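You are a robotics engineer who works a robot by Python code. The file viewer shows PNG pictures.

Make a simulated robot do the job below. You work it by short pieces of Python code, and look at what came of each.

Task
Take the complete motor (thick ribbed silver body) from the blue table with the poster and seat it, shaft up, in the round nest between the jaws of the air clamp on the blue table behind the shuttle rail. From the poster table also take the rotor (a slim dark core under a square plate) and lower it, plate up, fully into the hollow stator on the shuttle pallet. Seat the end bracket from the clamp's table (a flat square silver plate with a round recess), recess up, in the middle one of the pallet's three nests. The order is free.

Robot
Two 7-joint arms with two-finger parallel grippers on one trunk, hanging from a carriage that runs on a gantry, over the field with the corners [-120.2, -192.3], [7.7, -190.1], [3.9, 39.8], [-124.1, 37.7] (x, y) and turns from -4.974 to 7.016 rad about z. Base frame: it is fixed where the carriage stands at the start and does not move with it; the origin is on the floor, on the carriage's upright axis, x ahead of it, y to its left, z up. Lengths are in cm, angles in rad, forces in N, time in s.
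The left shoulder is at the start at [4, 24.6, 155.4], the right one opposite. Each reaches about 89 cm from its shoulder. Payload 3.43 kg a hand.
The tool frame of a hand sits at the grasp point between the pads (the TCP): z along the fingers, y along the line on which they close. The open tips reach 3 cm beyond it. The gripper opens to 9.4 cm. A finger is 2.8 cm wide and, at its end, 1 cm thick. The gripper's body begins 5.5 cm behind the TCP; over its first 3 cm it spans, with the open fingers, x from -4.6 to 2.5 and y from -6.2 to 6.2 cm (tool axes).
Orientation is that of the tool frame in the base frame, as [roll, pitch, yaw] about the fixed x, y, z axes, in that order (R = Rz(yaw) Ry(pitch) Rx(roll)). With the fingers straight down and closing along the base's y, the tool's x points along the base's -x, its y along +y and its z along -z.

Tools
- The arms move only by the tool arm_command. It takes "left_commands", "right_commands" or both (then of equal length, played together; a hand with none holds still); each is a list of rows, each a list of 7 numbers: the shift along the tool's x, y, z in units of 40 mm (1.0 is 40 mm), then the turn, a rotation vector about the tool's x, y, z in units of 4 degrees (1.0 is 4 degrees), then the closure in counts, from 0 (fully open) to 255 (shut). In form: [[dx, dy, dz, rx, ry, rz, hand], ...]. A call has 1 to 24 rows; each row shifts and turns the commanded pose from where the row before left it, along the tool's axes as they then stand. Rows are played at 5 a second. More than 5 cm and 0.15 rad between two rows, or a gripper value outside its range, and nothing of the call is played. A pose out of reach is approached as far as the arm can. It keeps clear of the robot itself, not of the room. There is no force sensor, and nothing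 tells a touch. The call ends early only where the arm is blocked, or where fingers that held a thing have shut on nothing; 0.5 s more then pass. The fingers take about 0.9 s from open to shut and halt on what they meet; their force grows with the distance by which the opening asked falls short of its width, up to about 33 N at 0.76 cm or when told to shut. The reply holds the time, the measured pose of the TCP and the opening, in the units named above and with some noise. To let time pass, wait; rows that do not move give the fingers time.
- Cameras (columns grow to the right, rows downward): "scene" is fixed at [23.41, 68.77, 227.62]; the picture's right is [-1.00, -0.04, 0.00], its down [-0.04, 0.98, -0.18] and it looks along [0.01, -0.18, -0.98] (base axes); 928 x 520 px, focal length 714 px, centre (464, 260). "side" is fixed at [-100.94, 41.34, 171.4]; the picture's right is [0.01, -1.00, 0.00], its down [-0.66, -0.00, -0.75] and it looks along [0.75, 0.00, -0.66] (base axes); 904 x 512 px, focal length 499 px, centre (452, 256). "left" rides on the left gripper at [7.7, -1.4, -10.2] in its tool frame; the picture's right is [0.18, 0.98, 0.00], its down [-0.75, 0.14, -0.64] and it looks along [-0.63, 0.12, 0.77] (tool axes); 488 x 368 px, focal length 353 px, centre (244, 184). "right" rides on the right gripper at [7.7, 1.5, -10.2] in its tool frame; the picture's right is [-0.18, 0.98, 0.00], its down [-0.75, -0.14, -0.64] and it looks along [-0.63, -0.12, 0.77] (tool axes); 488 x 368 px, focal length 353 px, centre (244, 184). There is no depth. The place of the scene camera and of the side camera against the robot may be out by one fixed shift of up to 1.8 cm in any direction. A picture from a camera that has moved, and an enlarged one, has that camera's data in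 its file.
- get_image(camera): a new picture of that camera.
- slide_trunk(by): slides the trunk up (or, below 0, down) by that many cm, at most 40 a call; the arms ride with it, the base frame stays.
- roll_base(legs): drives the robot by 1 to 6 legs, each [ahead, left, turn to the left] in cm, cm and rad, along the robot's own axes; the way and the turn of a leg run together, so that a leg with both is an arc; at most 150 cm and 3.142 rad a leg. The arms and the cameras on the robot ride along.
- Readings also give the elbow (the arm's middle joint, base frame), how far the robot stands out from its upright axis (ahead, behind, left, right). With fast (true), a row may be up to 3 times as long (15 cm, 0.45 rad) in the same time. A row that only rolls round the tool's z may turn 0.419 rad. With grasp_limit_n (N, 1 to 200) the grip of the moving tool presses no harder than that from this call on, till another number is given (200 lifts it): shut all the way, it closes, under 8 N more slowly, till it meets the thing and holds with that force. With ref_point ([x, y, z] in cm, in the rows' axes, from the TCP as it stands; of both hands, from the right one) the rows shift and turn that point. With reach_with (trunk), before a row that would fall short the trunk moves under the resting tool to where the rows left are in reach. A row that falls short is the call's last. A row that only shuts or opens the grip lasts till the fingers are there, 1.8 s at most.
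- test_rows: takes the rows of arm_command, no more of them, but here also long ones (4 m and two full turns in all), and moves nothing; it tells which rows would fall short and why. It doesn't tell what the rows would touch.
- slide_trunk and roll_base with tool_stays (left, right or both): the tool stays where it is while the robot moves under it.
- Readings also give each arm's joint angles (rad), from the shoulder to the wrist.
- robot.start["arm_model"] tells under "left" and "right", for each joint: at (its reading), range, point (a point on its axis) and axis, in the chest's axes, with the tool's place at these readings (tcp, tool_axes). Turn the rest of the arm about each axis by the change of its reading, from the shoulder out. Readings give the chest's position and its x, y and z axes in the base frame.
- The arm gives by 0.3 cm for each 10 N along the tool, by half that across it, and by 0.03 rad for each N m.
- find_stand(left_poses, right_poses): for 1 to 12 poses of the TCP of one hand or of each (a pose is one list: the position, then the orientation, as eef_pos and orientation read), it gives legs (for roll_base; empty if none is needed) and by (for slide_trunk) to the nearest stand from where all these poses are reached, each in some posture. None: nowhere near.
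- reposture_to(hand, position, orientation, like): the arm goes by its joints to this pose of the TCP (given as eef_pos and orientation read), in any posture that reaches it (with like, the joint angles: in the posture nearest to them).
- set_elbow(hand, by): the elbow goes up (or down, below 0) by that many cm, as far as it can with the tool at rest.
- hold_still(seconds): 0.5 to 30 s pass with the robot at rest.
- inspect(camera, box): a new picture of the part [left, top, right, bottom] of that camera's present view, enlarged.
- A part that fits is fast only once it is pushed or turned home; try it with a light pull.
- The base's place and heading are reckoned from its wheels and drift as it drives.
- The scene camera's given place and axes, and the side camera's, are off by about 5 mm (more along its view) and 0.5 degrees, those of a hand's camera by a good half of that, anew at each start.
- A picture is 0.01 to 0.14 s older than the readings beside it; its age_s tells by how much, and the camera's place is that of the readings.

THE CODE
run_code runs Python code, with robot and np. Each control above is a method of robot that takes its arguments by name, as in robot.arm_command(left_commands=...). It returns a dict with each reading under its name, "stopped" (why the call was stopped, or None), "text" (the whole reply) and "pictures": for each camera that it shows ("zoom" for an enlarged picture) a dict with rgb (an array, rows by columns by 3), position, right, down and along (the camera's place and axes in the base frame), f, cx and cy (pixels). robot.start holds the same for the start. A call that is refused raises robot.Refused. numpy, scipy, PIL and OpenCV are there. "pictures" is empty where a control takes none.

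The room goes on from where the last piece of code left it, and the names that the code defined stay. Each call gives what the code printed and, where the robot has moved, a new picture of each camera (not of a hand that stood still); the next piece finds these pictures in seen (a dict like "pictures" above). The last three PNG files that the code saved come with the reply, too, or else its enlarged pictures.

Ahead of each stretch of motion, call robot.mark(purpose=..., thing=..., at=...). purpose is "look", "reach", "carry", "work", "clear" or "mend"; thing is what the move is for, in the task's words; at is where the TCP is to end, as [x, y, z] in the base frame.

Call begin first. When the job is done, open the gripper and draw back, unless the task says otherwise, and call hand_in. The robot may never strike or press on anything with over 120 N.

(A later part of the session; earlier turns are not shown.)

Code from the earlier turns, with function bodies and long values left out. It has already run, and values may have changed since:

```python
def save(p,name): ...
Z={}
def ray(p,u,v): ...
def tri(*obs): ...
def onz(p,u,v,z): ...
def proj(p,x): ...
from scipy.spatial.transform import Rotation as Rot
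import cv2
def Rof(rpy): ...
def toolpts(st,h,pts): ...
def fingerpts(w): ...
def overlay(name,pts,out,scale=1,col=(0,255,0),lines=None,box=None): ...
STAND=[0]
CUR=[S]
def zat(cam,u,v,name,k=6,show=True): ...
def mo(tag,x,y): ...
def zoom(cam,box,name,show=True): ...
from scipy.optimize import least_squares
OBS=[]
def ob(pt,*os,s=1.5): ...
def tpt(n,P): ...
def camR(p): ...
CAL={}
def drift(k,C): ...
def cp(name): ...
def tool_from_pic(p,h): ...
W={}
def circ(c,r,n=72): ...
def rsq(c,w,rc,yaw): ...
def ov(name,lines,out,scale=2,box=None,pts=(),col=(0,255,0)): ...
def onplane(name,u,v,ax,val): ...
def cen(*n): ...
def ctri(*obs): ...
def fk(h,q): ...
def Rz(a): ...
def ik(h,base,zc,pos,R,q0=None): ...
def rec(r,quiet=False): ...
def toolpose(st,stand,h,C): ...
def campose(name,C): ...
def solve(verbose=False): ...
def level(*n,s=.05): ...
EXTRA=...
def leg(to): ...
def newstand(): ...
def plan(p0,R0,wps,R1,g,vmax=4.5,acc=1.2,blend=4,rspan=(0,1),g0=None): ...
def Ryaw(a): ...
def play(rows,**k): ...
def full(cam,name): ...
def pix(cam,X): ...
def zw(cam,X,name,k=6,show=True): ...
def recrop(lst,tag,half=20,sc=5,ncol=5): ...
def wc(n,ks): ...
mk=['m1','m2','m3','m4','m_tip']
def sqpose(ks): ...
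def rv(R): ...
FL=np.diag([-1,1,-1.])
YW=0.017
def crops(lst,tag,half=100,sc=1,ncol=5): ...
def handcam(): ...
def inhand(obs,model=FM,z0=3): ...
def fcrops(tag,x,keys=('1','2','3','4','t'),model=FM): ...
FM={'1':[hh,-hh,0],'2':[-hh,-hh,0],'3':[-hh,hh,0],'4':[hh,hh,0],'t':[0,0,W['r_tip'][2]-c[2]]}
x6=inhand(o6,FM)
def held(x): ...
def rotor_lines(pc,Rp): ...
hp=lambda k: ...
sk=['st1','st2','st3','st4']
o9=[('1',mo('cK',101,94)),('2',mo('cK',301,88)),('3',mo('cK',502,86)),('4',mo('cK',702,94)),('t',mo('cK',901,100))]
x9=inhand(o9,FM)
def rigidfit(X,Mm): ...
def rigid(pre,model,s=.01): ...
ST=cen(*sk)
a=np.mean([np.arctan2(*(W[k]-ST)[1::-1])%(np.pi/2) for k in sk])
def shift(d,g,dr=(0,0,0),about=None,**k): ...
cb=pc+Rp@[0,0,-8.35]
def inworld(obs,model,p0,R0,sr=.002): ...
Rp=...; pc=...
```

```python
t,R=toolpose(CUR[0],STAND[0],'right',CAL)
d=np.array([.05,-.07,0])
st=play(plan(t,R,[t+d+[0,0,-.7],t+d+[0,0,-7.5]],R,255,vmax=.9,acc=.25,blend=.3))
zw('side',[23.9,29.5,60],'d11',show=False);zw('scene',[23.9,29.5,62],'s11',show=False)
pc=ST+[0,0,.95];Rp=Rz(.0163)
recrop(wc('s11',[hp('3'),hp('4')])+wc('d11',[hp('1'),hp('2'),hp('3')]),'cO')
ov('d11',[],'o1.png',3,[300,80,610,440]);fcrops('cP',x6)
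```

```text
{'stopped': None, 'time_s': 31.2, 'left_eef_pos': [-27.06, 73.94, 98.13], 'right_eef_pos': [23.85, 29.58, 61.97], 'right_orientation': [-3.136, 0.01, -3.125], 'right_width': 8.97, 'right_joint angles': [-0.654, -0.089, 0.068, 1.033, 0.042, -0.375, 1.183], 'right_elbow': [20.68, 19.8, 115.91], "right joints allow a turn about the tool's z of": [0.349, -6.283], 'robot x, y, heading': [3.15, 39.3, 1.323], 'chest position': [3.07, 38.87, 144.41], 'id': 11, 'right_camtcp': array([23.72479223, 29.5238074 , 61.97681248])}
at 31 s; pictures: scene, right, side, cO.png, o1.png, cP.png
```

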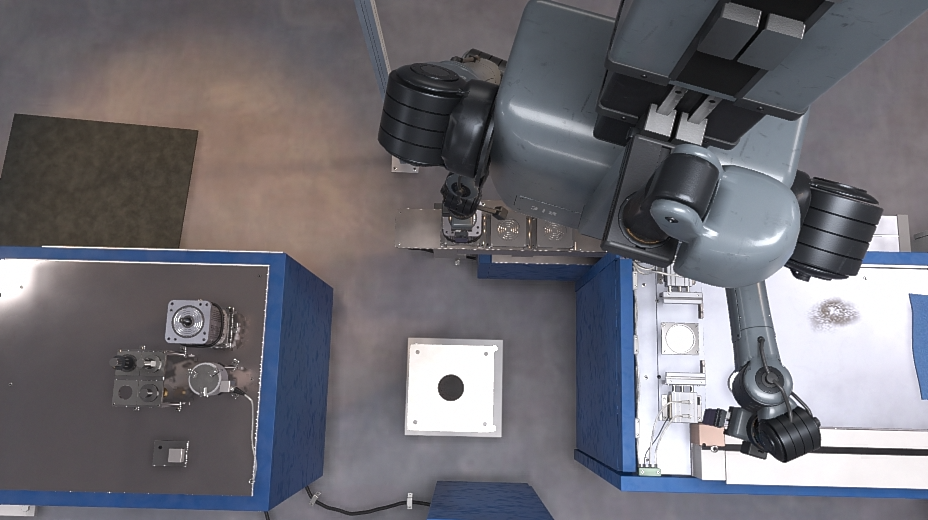

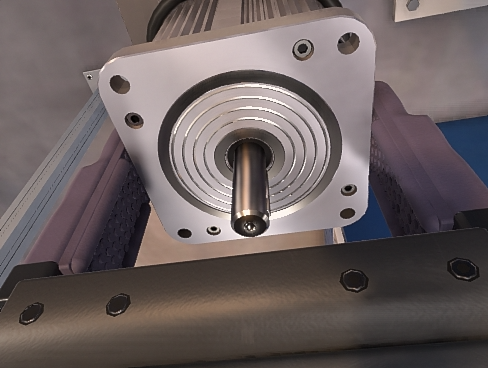

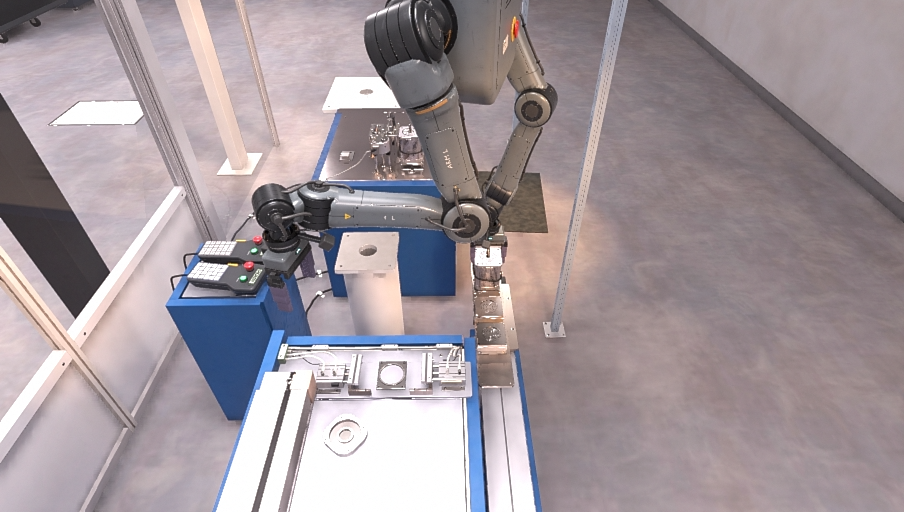

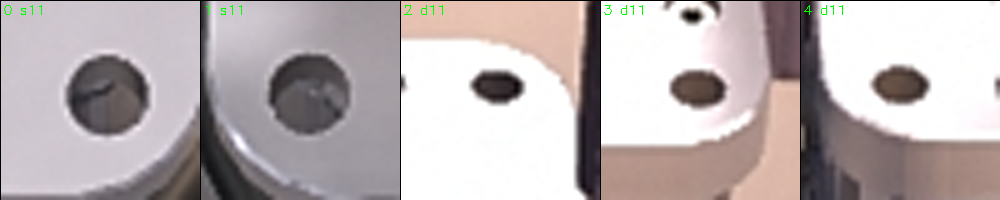

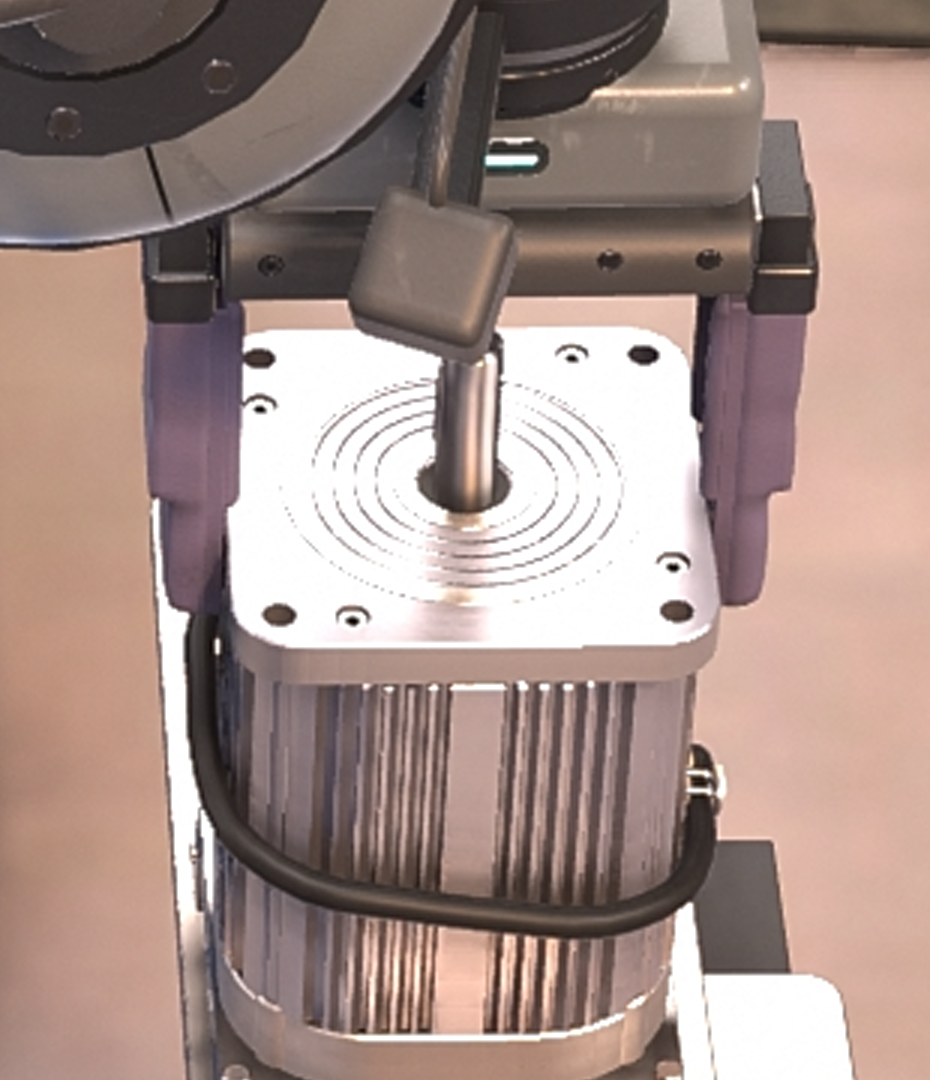

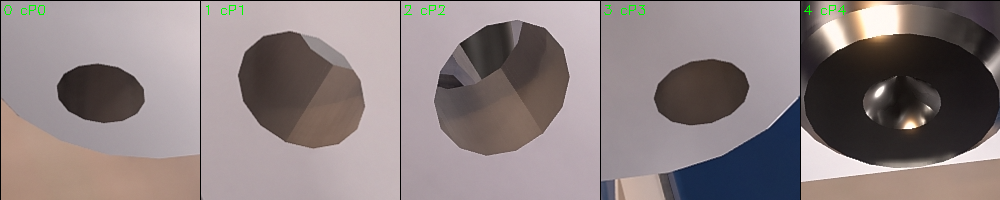

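```python
x11=inhand([('1',mo('cP',101,93)),('2',mo('cP',302,90)),('3',mo('cP',502,88)),('4',mo('cP',702,92)),('t',mo('cP',902,102))],FM)
pc,Rp=inworld([('3',mo('cO',107,95)),('4',mo('cO',309,94)),('1',mo('cO',498,86)),('2',mo('cO',698,89)),('3',mo('cO',901,85))],FM,*held(x11))
print(held(x11)[0],[(pc+Rp@[0,0,-z]-ST).round(3) for z in(0,8.35,10.9)])
def prof(name,c,dx,zs,dy=0,yaw=.017):
    im=np.asarray(Z[name]['rgb']).astype('float32').mean(2);q=proj(cp(name),np.array([c+Rz(yaw)@[dx,dy,z] for z in zs]))-.5
    return cv2.remap(im,q[:,0].astype('float32')[None],q[:,1].astype('float32')[None],cv2.INTER_LINEAR)[0].round().astype(int)
M=cen(*mk[:4])
def fl(c,dx,z):return np.array([c+Rz(.017)@[dx,y,z] for y in(-1.5,1.5)])
ov('d11',[fl(pc,-4.48,0),fl(pc,-4.48,-1),fl(pc,-4.33,-10.3),fl(pc,-4.33,-11.5)],'o1.png',4,[360,170,560,470])
ov('d_motor2',[fl(M,-4.48,0),fl(M,-4.48,-1),fl(M,-4.33,-10.3),fl(M,-4.33,-11.5)],'o2.png',4,[460,140,660,440])
```

```text
in hand (upright axes) pos [-0.146 -0.01  -0.866] rot [ 0.0049  0.01   -0.0002] res 2.1
world [23.866 29.482 61.095] [0.0002 0.0009 0.0178] res 0.4
[23.76967652 29.34015697 61.10571472] [array([-0.047,  0.015,  1.184]), array([-0.055,  0.017, -7.166]), array([-0.057,  0.017, -9.716])]
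at 31 s; pictures: o1.png, o2.png
```

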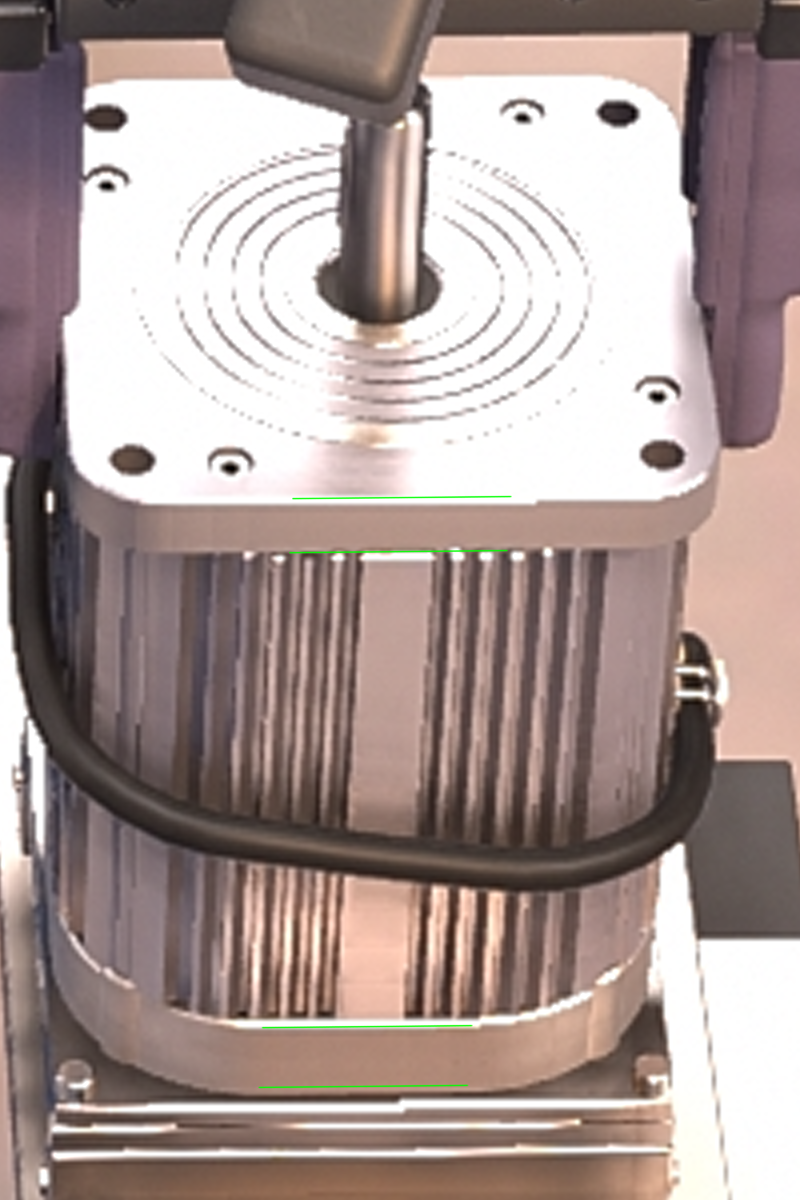

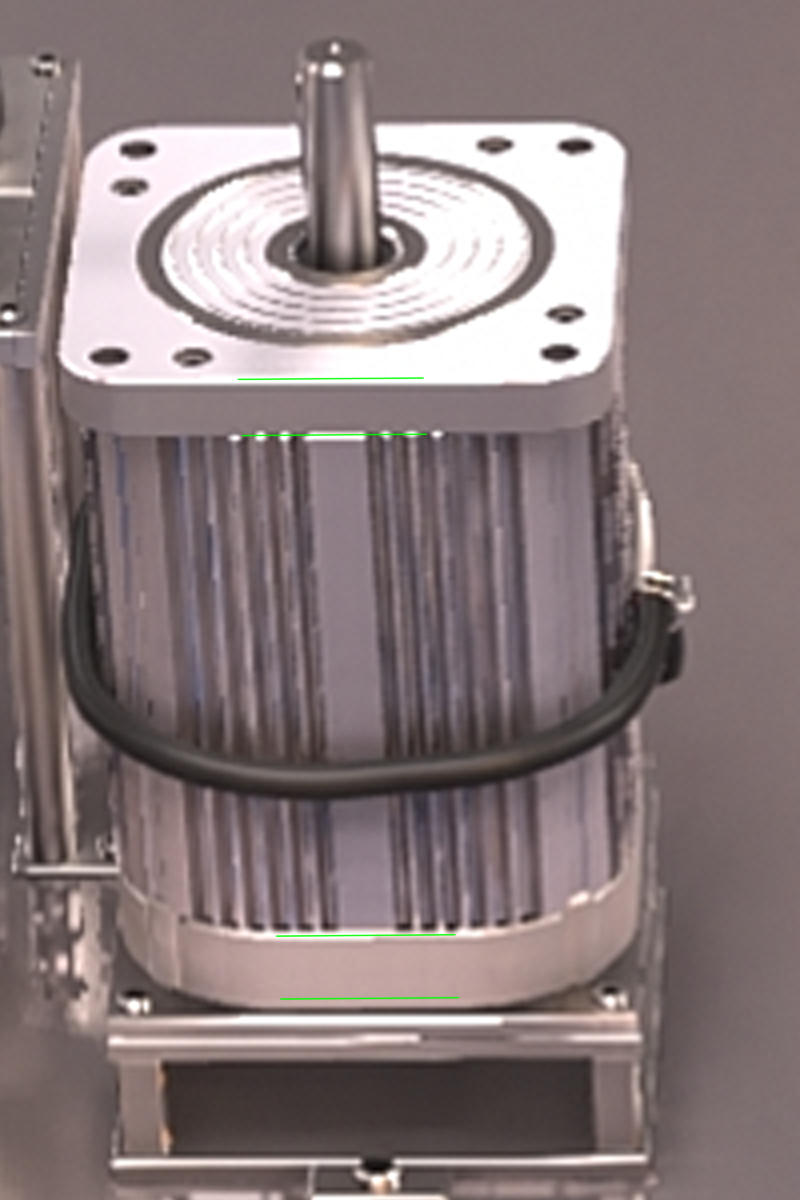

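```python
t,R=toolpose(CUR[0],STAND[0],'right',CAL)
t=pc-R@FL@x11[:3]
robot.mark(purpose='clear',thing='rotor',at=[float(t[0]),float(t[1]),66.0])
rows=[[0,0,0,0,0,0,0]]+plan(t,R,[t+[0,0,4.3]],R,0,acc=.7)
st=play(rows)
t,R=toolpose(CUR[0],STAND[0],'right',CAL)
robot.mark(purpose='reach',thing='complete motor',at=[80.0,58.3,78.7])
rows=plan(t,R,[t+[3,1,6],[M[0]-14,M[1]-5,87],[M[0],M[1],87]],Ryaw(YW),0,vmax=4.7,acc=1.2,blend=7)
tr=robot.test_rows(right_commands=rows)['text'];print(len(rows),tr)
if 'every row' in tr and st['right_width']>9.3:
    st=play(rows)
    crops([('right',*pix('right',W[k])) for k in ['m1','m2','m4','m_tip']],'cQ')
    zw('side',[23.9,29.5,58],'d13')
```

```text
{'stopped': None, 'time_s': 33.0, 'left_eef_pos': [-27.16, 74.03, 98.2], 'right_eef_pos': [23.94, 29.52, 65.94], 'right_orientation': [-3.136, -0.002, -3.123], 'right_width': 9.38, 'right_joint angles': [-0.789, -0.087, 0.049, 1.274, 0.033, -0.487, 1.194], 'right_elbow': [19.68, 16.17, 118.46], "right joints allow a turn about the tool's z of": [0.175, -6.283], 'robot x, y, heading': [3.15, 39.3, 1.323], 'chest position': [3.02, 38.88, 144.38], 'id': 12, 'right_camtcp': array([23.84022212, 29.5617149 , 65.8739416 ])}
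18 every row is in reach
{'stopped': None, 'time_s': 37.4, 'left_eef_pos': [-27.16, 74.03, 98.2], 'right_eef_pos': [80.14, 58.22, 87.12], 'right_orientation': [-3.136, -0.002, -3.123], 'right_width': 9.38, 'right_joint angles': [0.421, 0.689, 0.56, 0.44, -0.648, -1.107, 1.077], 'right_elbow': [53.14, 43.33, 122.64], "right joints allow a turn about the tool's z of": [3.491, -4.189], 'robot x, y, heading': [3.15, 39.3, 1.323], 'chest position': [3.02, 38.88, 144.41], 'id': 13, 'right_camtcp': array([80.02309447, 58.19553419, 87.11074636])}
at 37 s; pictures: scene, right, side, cQ.png, d13.png
```

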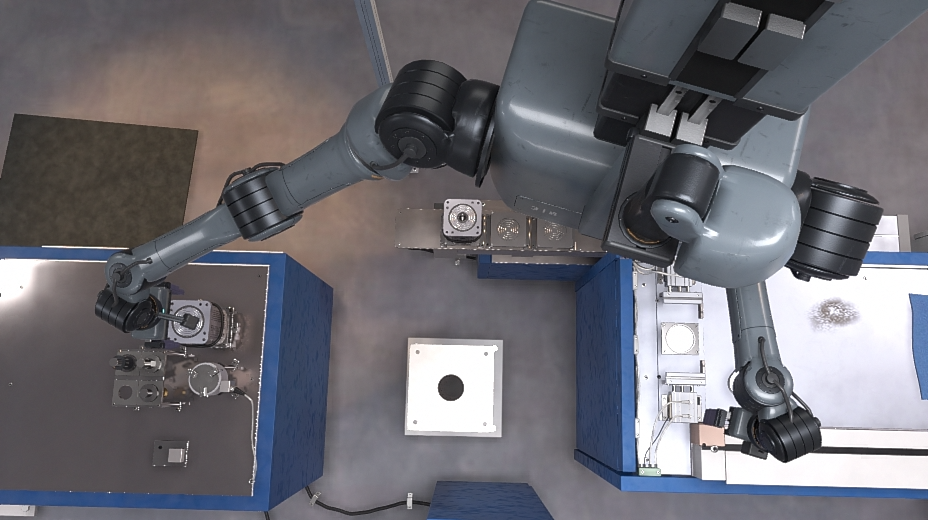

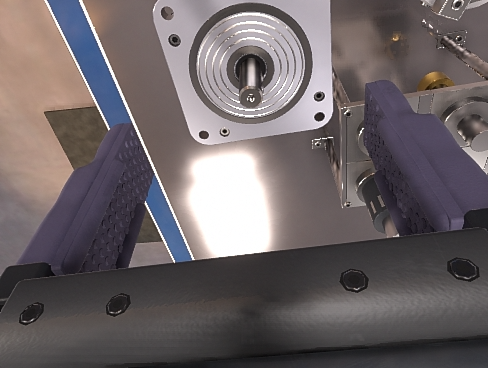

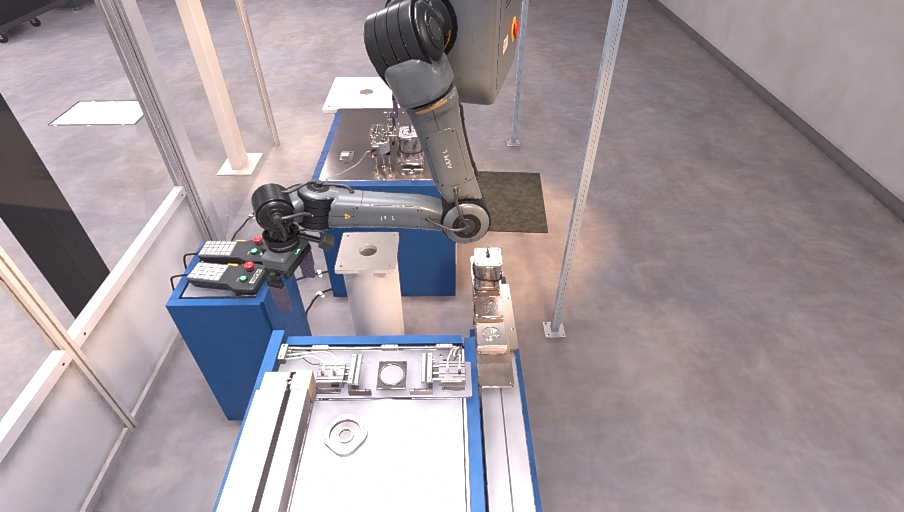

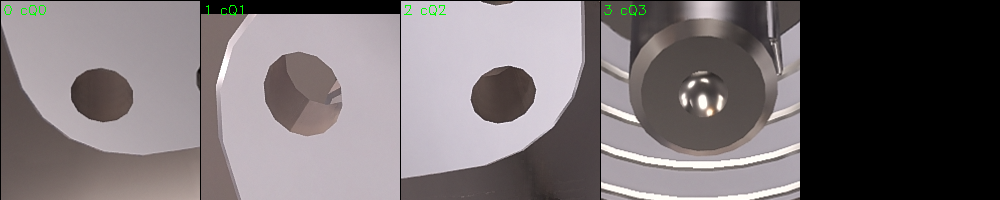

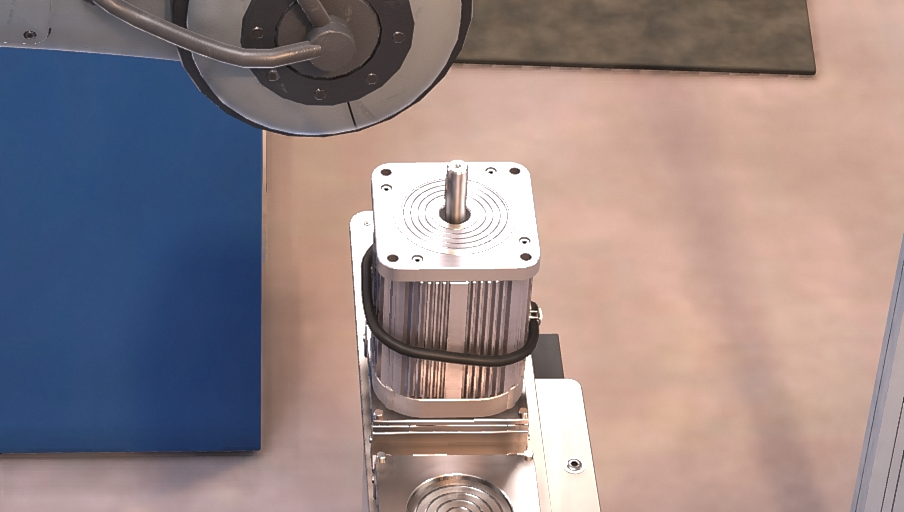

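```python
o13=[('1',mo('cQ',102,95)),('2',mo('cQ',303,94)),('4',mo('cQ',503,95)),('t',mo('cQ',704,95))]
x13=inhand(o13,FM)
for k,o in o13: ob('m_tip' if k=='t' else 'm'+k,o,s=2)
sd=solve()
t,R=toolpose(CUR[0],STAND[0],'right',CAL);print('tool',t.round(2),rv(R@FL))
M,Rc=sqpose(mk[:4]);print('motor',M.round(2),rv(Rc),'rel',(M-t).round(3))
print('rack corner',ctri(('s_motor',384,268),('d8',573,377)))
```

```text
in hand (upright axes) pos [-0.189  0.113 -9.229] rot [ 0.0042  0.0037 -0.0021] res 0.3
rms 0.23 bad []
scene [ 0.2484  0.1359 -0.1919 -0.0072 -0.0006 -0.0007] +- [0.354 0.301 0.434 0.001 0.002 0.002]
side [0.2    0.1094 0.5723 0.0035 0.0003 0.002 ] +- [0.308 0.331 0.474 0.001 0.001 0.001]
left [-0.0209  0.1892  0.1157  0.0047 -0.0007 -0.0017] +- [0.019 0.056 0.069 0.002 0.001 0.001]
right [-0.2193 -0.1907  0.1039  0.0048 -0.0033 -0.003 ] +- [0.017 0.056 0.069 0.002 0.001 0.001]
shift [-1.3296 -0.3254 -0.8194] +- [0.397 0.326 0.433]
('st', 1) [-0.0436 -0.1117  0.0008] +- [0.157 0.148 0.003]
('st', 2) [ 0.1086 -0.2173  0.0009] +- [0.11  0.112 0.002]
tool [80.2  58.04 87.13] [-0.0051  0.0013  0.0175]
size 7.301 7.296
motor [79.99 58.1  77.91] [-0.0002 -0.0003  0.0166] rel [-0.211  0.059 -9.221]
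rack corner (array([86.57, 64.18, 72.84]), [0.28, 0.28])
at 37 s; pictures: none, as the robot has not moved
```

```python
st=rec(robot.slide_trunk(by=-8.55))
fcrops('cR',np.array([-.2,.06,-.67,.005,0,0]))
```

```text
{'stopped': None, 'time_s': 39.0, 'left_eef_pos': [-27.18, 73.93, 89.77], 'right_eef_pos': [80.13, 58.31, 78.53], 'right_orientation': [-3.136, -0.002, -3.123], 'right_width': 9.38, 'right_joint angles': [0.415, 0.688, 0.562, 0.449, -0.658, -1.108, 1.087], 'right_elbow': [53.29, 43.39, 113.98], 'robot x, y, heading': [3.15, 39.3, 1.323], 'chest position': [3.05, 38.85, 135.78], 'id': 14, 'right_camtcp': array([79.9997397 , 58.26626733, 78.67030092])}
at 39 s; pictures: scene, right, left, side, cR.png
```

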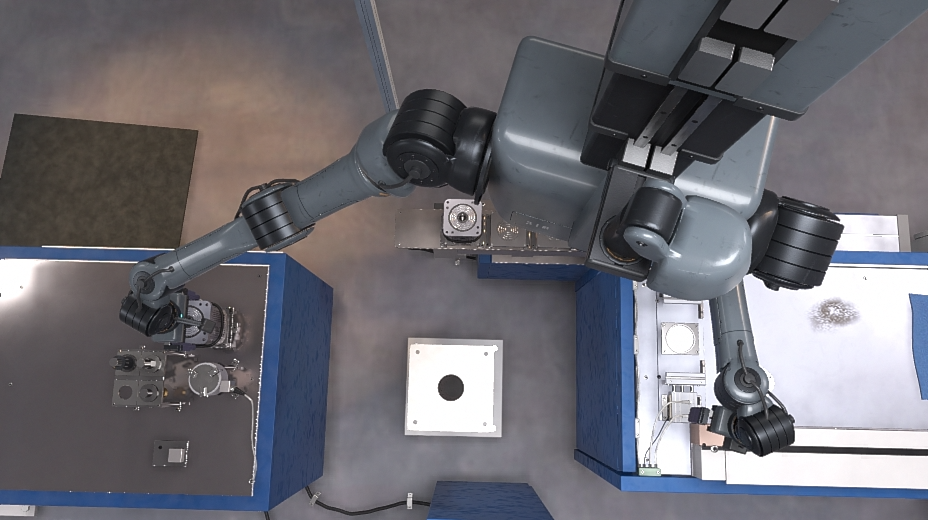

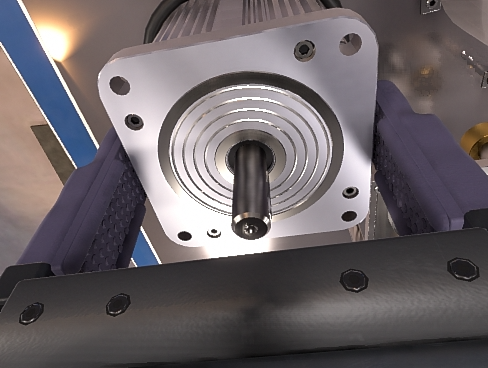

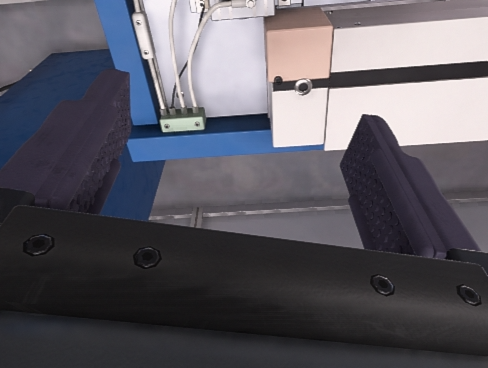

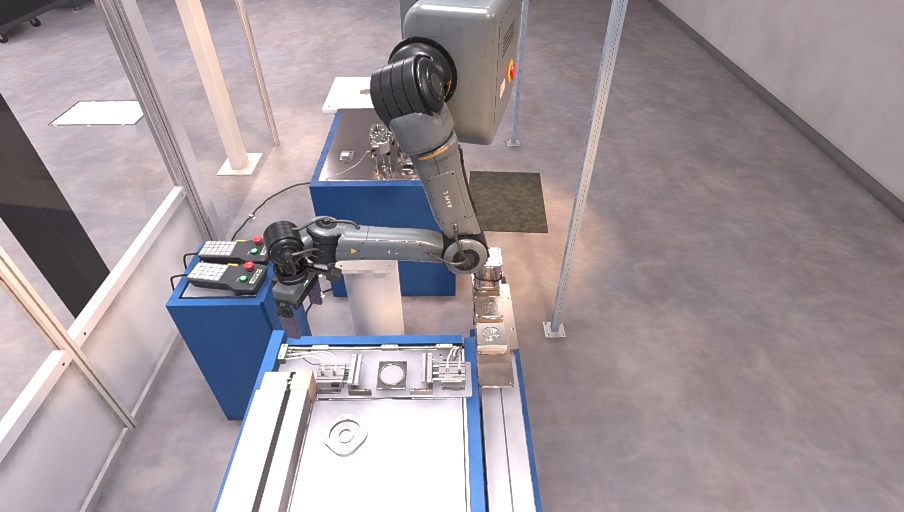

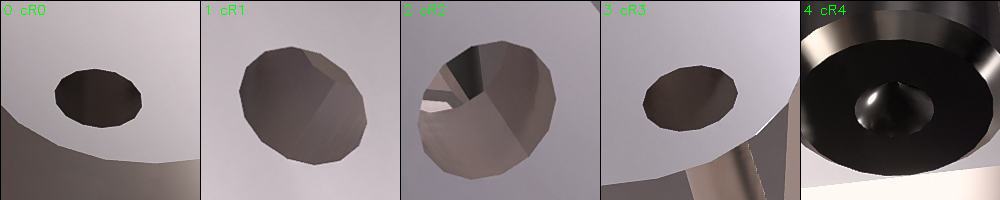

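```python
x14=inhand([('1',mo('cR',98,98)),('2',mo('cR',303,106)),('3',mo('cR',487,110)),('4',mo('cR',690,98)),('t',mo('cR',894,109))],FM)
st=play([[0,0,0,0,0,0,255]])
if 8.5<st['right_width']<9.15:
    robot.mark(purpose='carry',thing='complete motor',at=[-26.5,56.5,77.7])
    st=shift([0,0,7.5],255,acc=.4,vmax=2)
    fcrops('cS',x14);zw('scene',[78,58,76],'s16')
```

```text
in hand (upright axes) pos [-0.153  0.02  -0.723] rot [ 0.0047  0.0028 -0.001 ] res 2.0
{'stopped': None, 'time_s': 40.0, 'left_eef_pos': [-27.18, 73.95, 89.76], 'right_eef_pos': [80.2, 58.33, 78.56], 'right_orientation': [-3.136, -0.002, -3.125], 'right_width': 9.01, 'right_joint angles': [0.421, 0.689, 0.559, 0.442, -0.651, -1.107, 1.08], 'right_elbow': [53.25, 43.27, 113.88], "right joints allow a turn about the tool's z of": [3.491, -4.189], 'robot x, y, heading': [3.15, 39.3, 1.323], 'chest position': [3.03, 38.84, 135.78], 'id': 15, 'right_camtcp': array([79.96066312, 58.16569604, 78.56888852])}
{'stopped': None, 'time_s': 42.7, 'left_eef_pos': [-27.41, 73.81, 89.76], 'right_eef_pos': [80.28, 58.1, 86.02], 'right_orientation': [-3.136, -0.003, -3.125], 'right_width': 9.01, 'right_joint angles': [0.36, 0.66, 0.77, 0.74, -0.997, -1.377, 1.335], 'right_elbow': [52.44, 41.9, 112.62], "right joints allow a turn about the tool's z of": [5.061, -5.061], 'robot x, y, heading': [3.16, 39.3, 1.323], 'chest position': [2.79, 38.94, 135.78], 'id': 16, 'right_camtcp': array([80.07140544, 58.1375141 , 86.02056627])}
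at 43 s; pictures: scene, right, side, cS.png, s16.png
```

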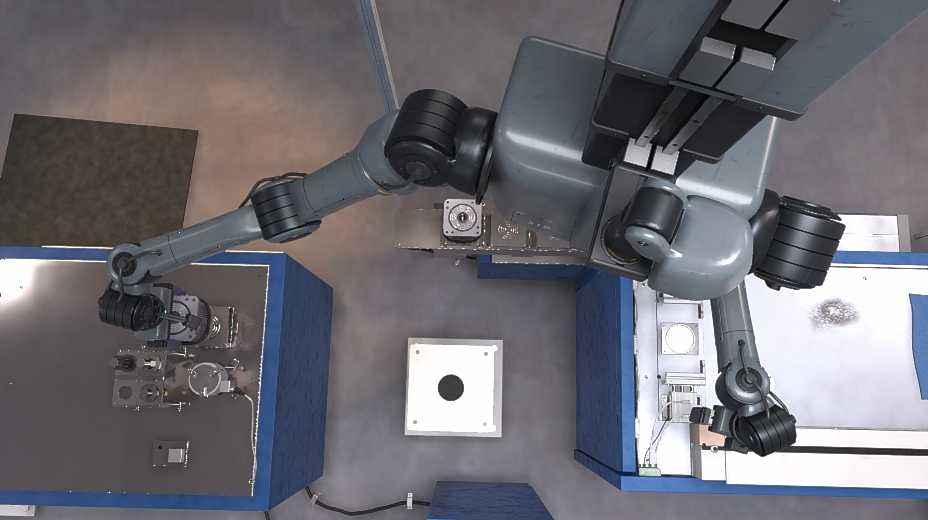

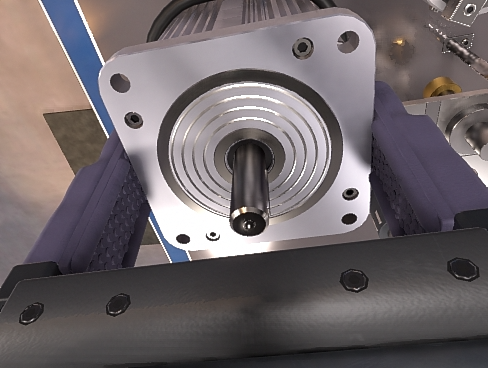

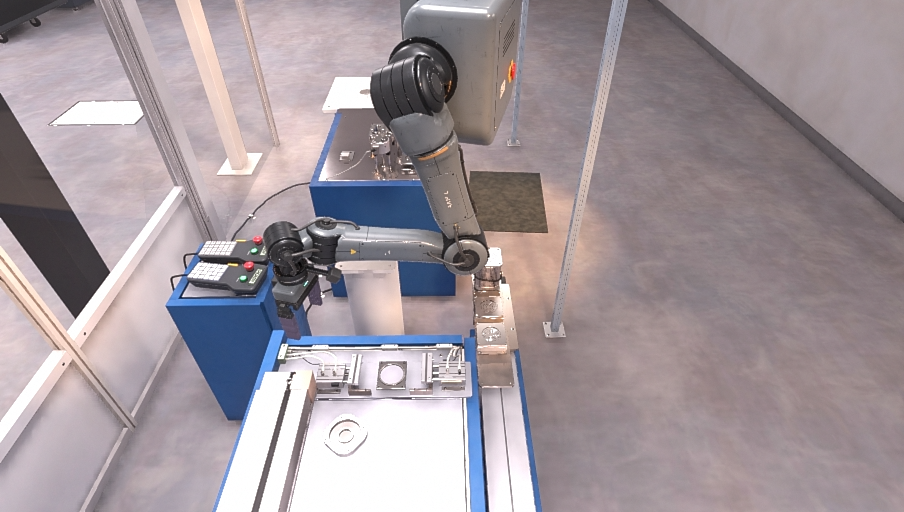

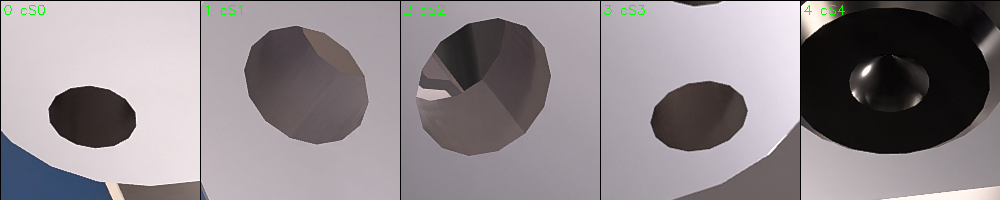

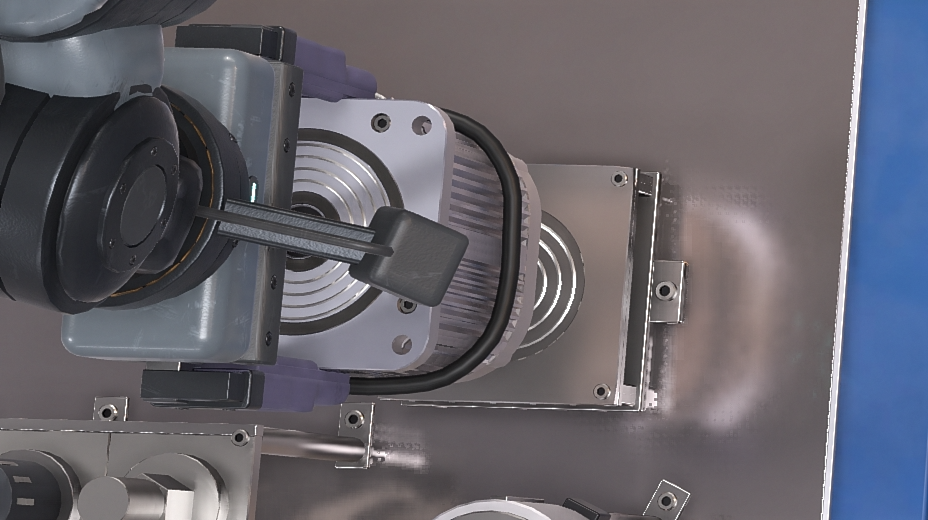

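```python
x16=inhand([('1',mo('cS',92,117)),('2',mo('cS',307,85)),('3',mo('cS',483,87)),('4',mo('cS',699,116)),('t',mo('cS',889,84))],FM)
pc,Rp=held(x16);print(pc,rv(Rp))
print('jaw tops',ctri(('s_clamp',327,365),('d_clamp',284,68)),ctri(('s_clamp',448,368),('d_clamp',269,158)),ctri(('s_clamp',437,20),('d_clamp',594,154)),'fitting',ctri(('s_clamp',406,448),('d_clamp',202,122)))
q=CUR[0]['right_joint angles']
for base in [(-30,20,np.pi/2),(-25,18,np.pi/2),(-20,20,np.pi/2),(-30,22,1.75),(-35,25,1.323),(-28,25,1.323)]:
    for p,yw in [([-26.5,56.5,86],0),([-26.5,56.5,77.7],0),([-42.4,65.7,66.5],.9),([-42.4,65.7,66.5],-.67),([12.2,29.3,60],0),([12.2,29.3,52.5],0)]:
        print(base,p,*ik('right',base,135.8,p,Ryaw(yw),[0,0,-.2,1.3,0,-1.3,1.5]))
```

```text
in hand (upright axes) pos [-0.173 -0.01  -0.714] rot [ 0.0027 -0.0468 -0.0019] res 2.8
[80.09325988 57.9537729  85.30689965] [-0.0021 -0.0449  0.0144]
jaw tops (array([-23.27,  66.04,  68.39]), [0.01, 0.01]) (array([-29.88,  65.92,  68.39]), [0.0, 0.0]) (array([-29.55,  46.72,  68.4 ]), [0.04, 0.04]) fitting (array([-27.47,  70.31,  68.6 ]), [0.0, 0.0])
(-30, 20, 1.5707963267948966) [-26.5, 56.5, 86] [ 0.01  0.03 -0.64  1.75  0.19 -1.75  2.02] 0.0 [ -6.  27. 102.]
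(-30, 20, 1.5707963267948966) [-26.5, 56.5, 77.7] [-0.01 -0.02 -0.62  1.51  0.3  -1.51  1.89] 0.0 [ -8.  26. 102.]
(-30, 20, 1.5707963267948966) [-42.4, 65.7, 66.5] [ 0.55 -0.35 -0.78  0.37 -0.24 -0.91  1.7 ] 4.91 [-19.  42. 110.]
(-30, 20, 1.5707963267948966) [-42.4, 65.7, 66.5] [ 0.45 -0.35 -0.63  0.48 -0.02 -0.97  2.95] 5.3 [-19.  40. 109.]
(-30, 20, 1.5707963267948966) [12.2, 29.3, 60] [-0.55  0.12  0.42  1.26 -0.44 -0.74  1.56] 0.0 [  0.   9. 106.]
(-30, 20, 1.5707963267948966) [12.2, 29.3, 52.5] [-0.33  0.22  0.26  0.77 -0.32 -0.48  1.54] 0.0 [  3.  16. 104.]
(-25, 18, 1.5707963267948966) [-26.5, 56.5, 86] [ 0.12 -0.05 -0.71  1.6   0.23 -1.73  2.06] 0.0 [ -4.  28. 103.]
(-25, 18, 1.5707963267948966) [-26.5, 56.5, 77.7] [ 0.09 -0.11 -0.68  1.35  0.34 -1.49  1.91] 0.0 [ -6.  28. 103.]
(-25, 18, 1.5707963267948966) [-42.4, 65.7, 66.5] [ 0.55 -0.35 -0.86  0.43 -0.3  -0.89  1.82] 8.6 [-14.  40. 110.]
(-25, 18, 1.5707963267948966) [-42.4, 65.7, 66.5] [ 0.43 -0.35 -0.65  0.56 -0.02 -0.97  2.95] 9.29 [-14.  37. 108.]
(-25, 18, 1.5707963267948966) [12.2, 29.3, 60] [-0.55  0.07  0.32  1.33 -0.32 -0.79  1.57] 0.0 [  3.   7. 106.]
(-25, 18, 1.5707963267948966) [12.2, 29.3, 52.5] [-0.34  0.15  0.19  0.87 -0.24 -0.55  1.57] 0.0 [  5.  14. 103.]
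(-20, 20, 1.5707963267948966) [-26.5, 56.5, 86] [ 0.15 -0.1  -0.83  1.54  0.28 -1.72  2.13] 0.0 [ -1.  31. 103.]
(-20, 20, 1.5707963267948966) [-26.5, 56.5, 77.7] [ 0.12 -0.17 -0.78  1.27  0.4  -1.47  1.97] 0.0 [ -3.  30. 103.]
(-20, 20, 1.5707963267948966) [-42.4, 65.7, 66.5] [ 0.52 -0.35 -0.97  0.51 -0.35 -0.89  1.98] 10.7 [ -9.  41. 110.]
(-20, 20, 1.5707963267948966) [-42.4, 65.7, 66.5] [ 0.35 -0.35 -0.72  0.67  0.02 -0.99  2.95] 11.89 [ -9.  37. 107.]
(-20, 20, 1.5707963267948966) [12.2, 29.3, 60] [-0.63  0.04  0.19  1.4  -0.21 -0.77  1.59] 0.0 [  7.   7. 107.]
(-20, 20, 1.5707963267948966) [12.2, 29.3, 52.5] [-0.41  0.1   0.11  0.96 -0.15 -0.55  1.59] 0.0 [  8.  13. 104.]
(-30, 22, 1.75) [-26.5, 56.5, 86] [-0.14  0.13 -0.55  1.92  0.22 -1.74  2.09] 0.0 [ -3.  29. 102.]
(-30, 22, 1.75) [-26.5, 56.5, 77.7] [-0.15  0.07 -0.53  1.68  0.35 -1.51  1.93] 0.0 [ -5.  28. 102.]
(-30, 22, 1.75) [-42.4, 65.7, 66.5] [ 0.58 -0.35 -0.56  0.23 -0.07 -0.88  1.56] 0.9 [-23.  47. 111.]
(-30, 22, 1.75) [-42.4, 65.7, 66.5] [ 0.52 -0.35 -0.47  0.32  0.06 -0.92  2.95] 1.04 [-22.  46. 110.]
(-30, 22, 1.75) [12.2, 29.3, 60] [-0.69  0.09  0.5   1.25 -0.46 -0.6   1.67] 0.0 [  1.  12. 108.]
(-30, 22, 1.75) [12.2, 29.3, 52.5] [-0.46  0.2   0.34  0.76 -0.34 -0.35  1.64] 0.0 [  3.  20. 105.]
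(-35, 25, 1.323) [-26.5, 56.5, 86] [-0.03  0.05 -0.74  1.8   0.1  -1.75  1.96] 0.0 [-10.  24. 102.]
(-35, 25, 1.323) [-26.5, 56.5, 77.7] [-0.04  0.02 -0.73  1.56  0.22 -1.51  1.83] 0.0 [-11.  24. 102.]
(-35, 25, 1.323) [-42.4, 65.7, 66.5] [ 0.44 -0.35 -0.99  0.51 -0.3  -0.95  1.7 ] 4.22 [-20.  41. 109.]
(-35, 25, 1.323) [-42.4, 65.7, 66.5] [ 0.34 -0.35 -0.85  0.6  -0.07 -1.01  2.95] 4.57 [-21.  38. 107.]
(-35, 25, 1.323) [12.2, 29.3, 60] [-0.41  0.24  0.35  1.16 -0.49 -0.77  1.44] 0.0 [ -4.  11. 105.]
(-35, 25, 1.323) [12.2, 29.3, 52.5] [-0.14  0.3   0.16  0.59 -0.36 -0.47  1.36] 0.0 [ -0.  19. 104.]
(-28, 25, 1.323) [-26.5, 56.5, 86] [ 0.05 -0.02 -0.9   1.68  0.16 -1.74  2.07] 0.0 [ -5.  27. 102.]
(-28, 25, 1.323) [-26.5, 56.5, 77.7] [ 0.03 -0.07 -0.89  1.44  0.3  -1.5   1.91] 0.0 [ -7.  27. 102.]
(-28, 25, 1.323) [-42.4, 65.7, 66.5] [ 0.41 -0.35 -1.11  0.61 -0.33 -0.95  1.85] 8.05 [-14.  39. 108.]
(-28, 25, 1.323) [-42.4, 65.7, 66.5] [ 0.26 -0.35 -0.93  0.72 -0.02 -1.03  2.95] 8.72 [-14.  36. 106.]
(-28, 25, 1.323) [12.2, 29.3, 60] [-0.5   0.17  0.23  1.3  -0.37 -0.8   1.47] 0.0 [ -0.   8. 105.]
(-28, 25, 1.323) [12.2, 29.3, 52.5] [-0.28  0.22  0.09  0.82 -0.27 -0.54  1.44] 0.0 [  3.  15. 103.]
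at 43 s; pictures: none, as the robot has not moved
```

```python
for base in [(-33,26,1.75),(-35,28,1.75),(-33,28,1.85),(-36,26,1.8),(-36,30,1.75),(-34,30,1.9)]:
    for p,yw in [([-26.5,56.5,86],0),([-42.4,65.7,66.5],.9),([12.2,29.3,70],0),([12.2,29.3,52.5],0)]:
        print(base,p,*ik('right',base,135.8,p,Ryaw(yw),[0,0,-.2,1.3,0,-1.3,1.5]))
```

```text
(-33, 26, 1.75) [-26.5, 56.5, 86] [-0.27  0.2  -0.53  2.05  0.21 -1.72  2.11] 0.0 [ -3.  29. 103.]
(-33, 26, 1.75) [-42.4, 65.7, 66.5] [ 0.29 -0.23 -0.58  0.71  0.04 -1.08  1.43] 0.0 [-21.  44. 105.]
(-33, 26, 1.75) [12.2, 29.3, 70] [-0.92  0.01  0.7   1.61 -0.73 -0.68  1.8 ] 0.0 [ -3.  10. 113.]
(-33, 26, 1.75) [12.2, 29.3, 52.5] [-0.47  0.26  0.33  0.63 -0.38 -0.22  1.64] 0.0 [  2.  24. 105.]
(-35, 28, 1.75) [-26.5, 56.5, 86] [-0.35  0.24 -0.51  2.12  0.2  -1.7   2.1 ] 0.0 [ -4.  29. 104.]
(-35, 28, 1.75) [-42.4, 65.7, 66.5] [ 0.19 -0.16 -0.6   0.88  0.04 -1.13  1.43] 0.0 [-20.  44. 104.]
(-35, 28, 1.75) [12.2, 29.3, 70] [-0.95  0.04  0.72  1.56 -0.75 -0.62  1.79] 0.0 [ -3.  11. 114.]
(-35, 28, 1.75) [12.2, 29.3, 52.5] [-0.44  0.3   0.3   0.49 -0.4  -0.12  1.64] 0.0 [  1.  28. 106.]
(-33, 28, 1.85) [-26.5, 56.5, 86] [-0.38  0.26 -0.51  2.14  0.24 -1.69  2.18] 0.0 [ -1.  31. 104.]
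(-33, 28, 1.85) [-42.4, 65.7, 66.5] [ 0.17 -0.14 -0.56  0.92  0.06 -1.14  1.46] 0.0 [-19.  45. 103.]
(-33, 28, 1.85) [12.2, 29.3, 70] [-1.03 -0.02  0.68  1.58 -0.67 -0.55  1.83] 0.0 [ -2.  12. 116.]
(-33, 28, 1.85) [12.2, 29.3, 52.5] [-0.51  0.25  0.31  0.52 -0.36 -0.08  1.71] 0.0 [  2.  28. 106.]
(-36, 26, 1.8) [-26.5, 56.5, 86] [-0.38  0.2  -0.4   2.12  0.21 -1.7   2.03] 0.0 [ -5.  27. 104.]
(-36, 26, 1.8) [-42.4, 65.7, 66.5] [ 0.19 -0.12 -0.53  0.91  0.02 -1.14  1.42] 0.0 [-21.  43. 104.]
(-36, 26, 1.8) [12.2, 29.3, 70] [-0.93  0.05  0.76  1.53 -0.77 -0.61  1.82] 0.0 [ -4.  11. 114.]
(-36, 26, 1.8) [12.2, 29.3, 52.5] [-0.4   0.33  0.29  0.39 -0.41 -0.07  1.68] 0.0 [  1.  29. 105.]
(-36, 30, 1.75) [-26.5, 56.5, 86] [-0.41  0.28 -0.51  2.16  0.2  -1.67  2.12] 0.0 [ -3.  29. 104.]
(-36, 30, 1.75) [-42.4, 65.7, 66.5] [ 0.12 -0.12 -0.63  0.99  0.05 -1.16  1.44] 0.0 [-19.  44. 103.]
(-36, 30, 1.75) [12.2, 29.3, 70] [-0.97  0.06  0.72  1.53 -0.74 -0.56  1.78] 0.0 [ -4.  13. 115.]
(-36, 30, 1.75) [12.2, 29.3, 52.5] [-0.4   0.34  0.2   0.36 -0.39 -0.    1.69] 0.0 [  1.  31. 105.]
(-34, 30, 1.9) [-26.5, 56.5, 86] [-0.48  0.31 -0.49  2.21  0.26 -1.65  2.21] 0.0 [  0.  33. 105.]
(-34, 30, 1.9) [-42.4, 65.7, 66.5] [ 0.07 -0.08 -0.55  1.07  0.07 -1.17  1.48] 0.0 [-18.  45. 102.]
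(-34, 30, 1.9) [12.2, 29.3, 70] [-1.08 -0.02  0.68  1.52 -0.65 -0.45  1.84] 0.0 [ -2.  15. 118.]
(-34, 30, 1.9) [12.2, 29.3, 52.5] [-0.46  0.3   0.09  0.3  -0.31  0.14  1.91] 0.01 [  1.  34. 105.]
at 43 s; pictures: none, as the robot has not moved
```

```python
N=cen('n1','n2','n3','n4');print(N)
GO=np.array([-34,25.7,1.75]);dth=GO[2]-1.323
t,R=toolpose(CUR[0],STAND[0],'right',CAL)
tg=np.array([3.15,38.7,0])+Rz(-dth)@[N[0]-.3-GO[0],N[1]-GO[1],0];tg[2]=t[2];print(tg)
rows=plan(t,R,[t+[-16,0,0],tg],Ryaw(YW-dth),255,vmax=4.4,acc=.5,blend=8)
tr=robot.test_rows(right_commands=rows)['text'];print(len(rows),tr)
if 'every row' in tr:
    st=play(rows);fcrops('cT',x14)
```

```text
[-26.39525006  56.39381178  65.492845  ]
[22.51047064 63.6126801  86.02028313]
22 every row is in reach
{'stopped': None, 'time_s': 49.3, 'left_eef_pos': [-27.27, 73.94, 89.65], 'right_eef_pos': [22.33, 63.94, 85.72], 'right_orientation': [-3.141, 0.002, 2.734], 'right_width': 9.01, 'right_joint angles': [-0.291, 0.176, -0.473, 2.049, 0.119, -1.712, 2.115], 'right_elbow': [30.71, 28.74, 102.89], "right joints allow a turn about the tool's z of": [1.571, -2.618], 'robot x, y, heading': [3.15, 39.3, 1.323], 'chest position': [3.02, 38.83, 135.75], 'id': 17, 'right_camtcp': array([22.2561158 , 63.92345798, 85.79514711])}
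at 49 s; pictures: scene, right, side, cT.png
```

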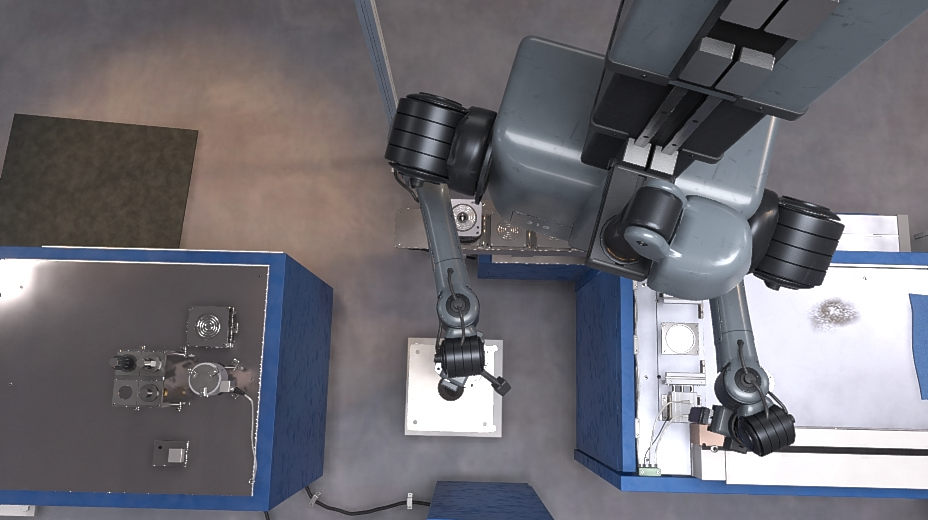

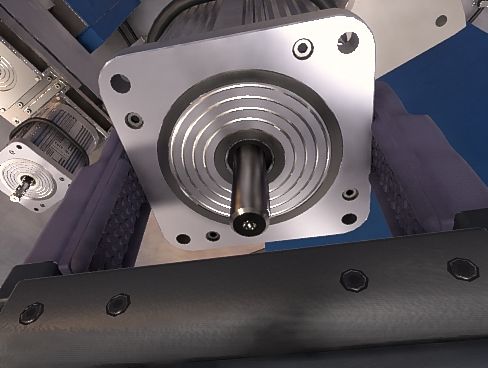

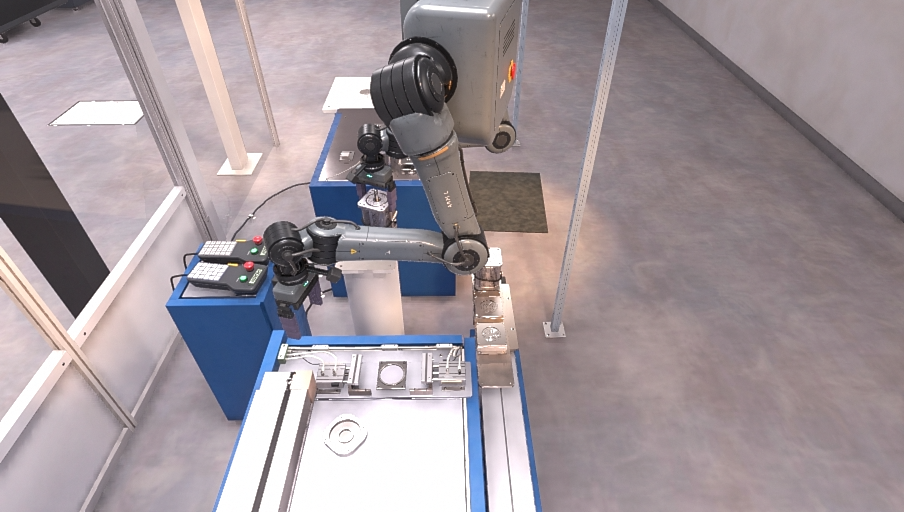

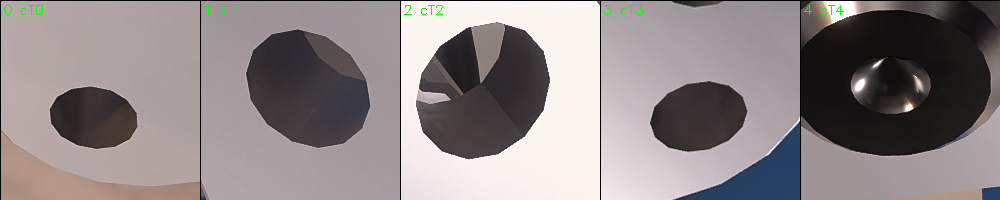

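```python
l=leg(GO);print(l)
st=rec(robot.roll_base(legs=[l]));newstand()
fcrops('cU',x14)
zw('side',[-26.4,56.4,76],'d18',k=4.5);zw('scene',[-26.4,56.4,76],'s18')
```

```text
[-14.740499757932971, 36.88448622441874, 0.42700000000000005]
{'stopped': None, 'time_s': 52.1, 'left_eef_pos': [-76.54, 44.02, 89.74], 'right_eef_pos': [-27.45, 56.16, 85.78], 'right_orientation': [3.14, 0.0, -3.112], 'right_width': 9.01, 'right_joint angles': [-0.29, 0.175, -0.471, 2.049, 0.119, -1.712, 2.114], 'right_elbow': [-5.03, 27.97, 102.8], 'robot x, y, heading': [-34.1, 25.11, 1.762], 'chest position': [-34.1, 25.11, 135.76], 'id': 18, 'right_camtcp': array([-27.54488057,  56.2218342 ,  85.71862276])}
at 52 s; pictures: scene, right, left, side, cU.png, d18.png, s18.png
```

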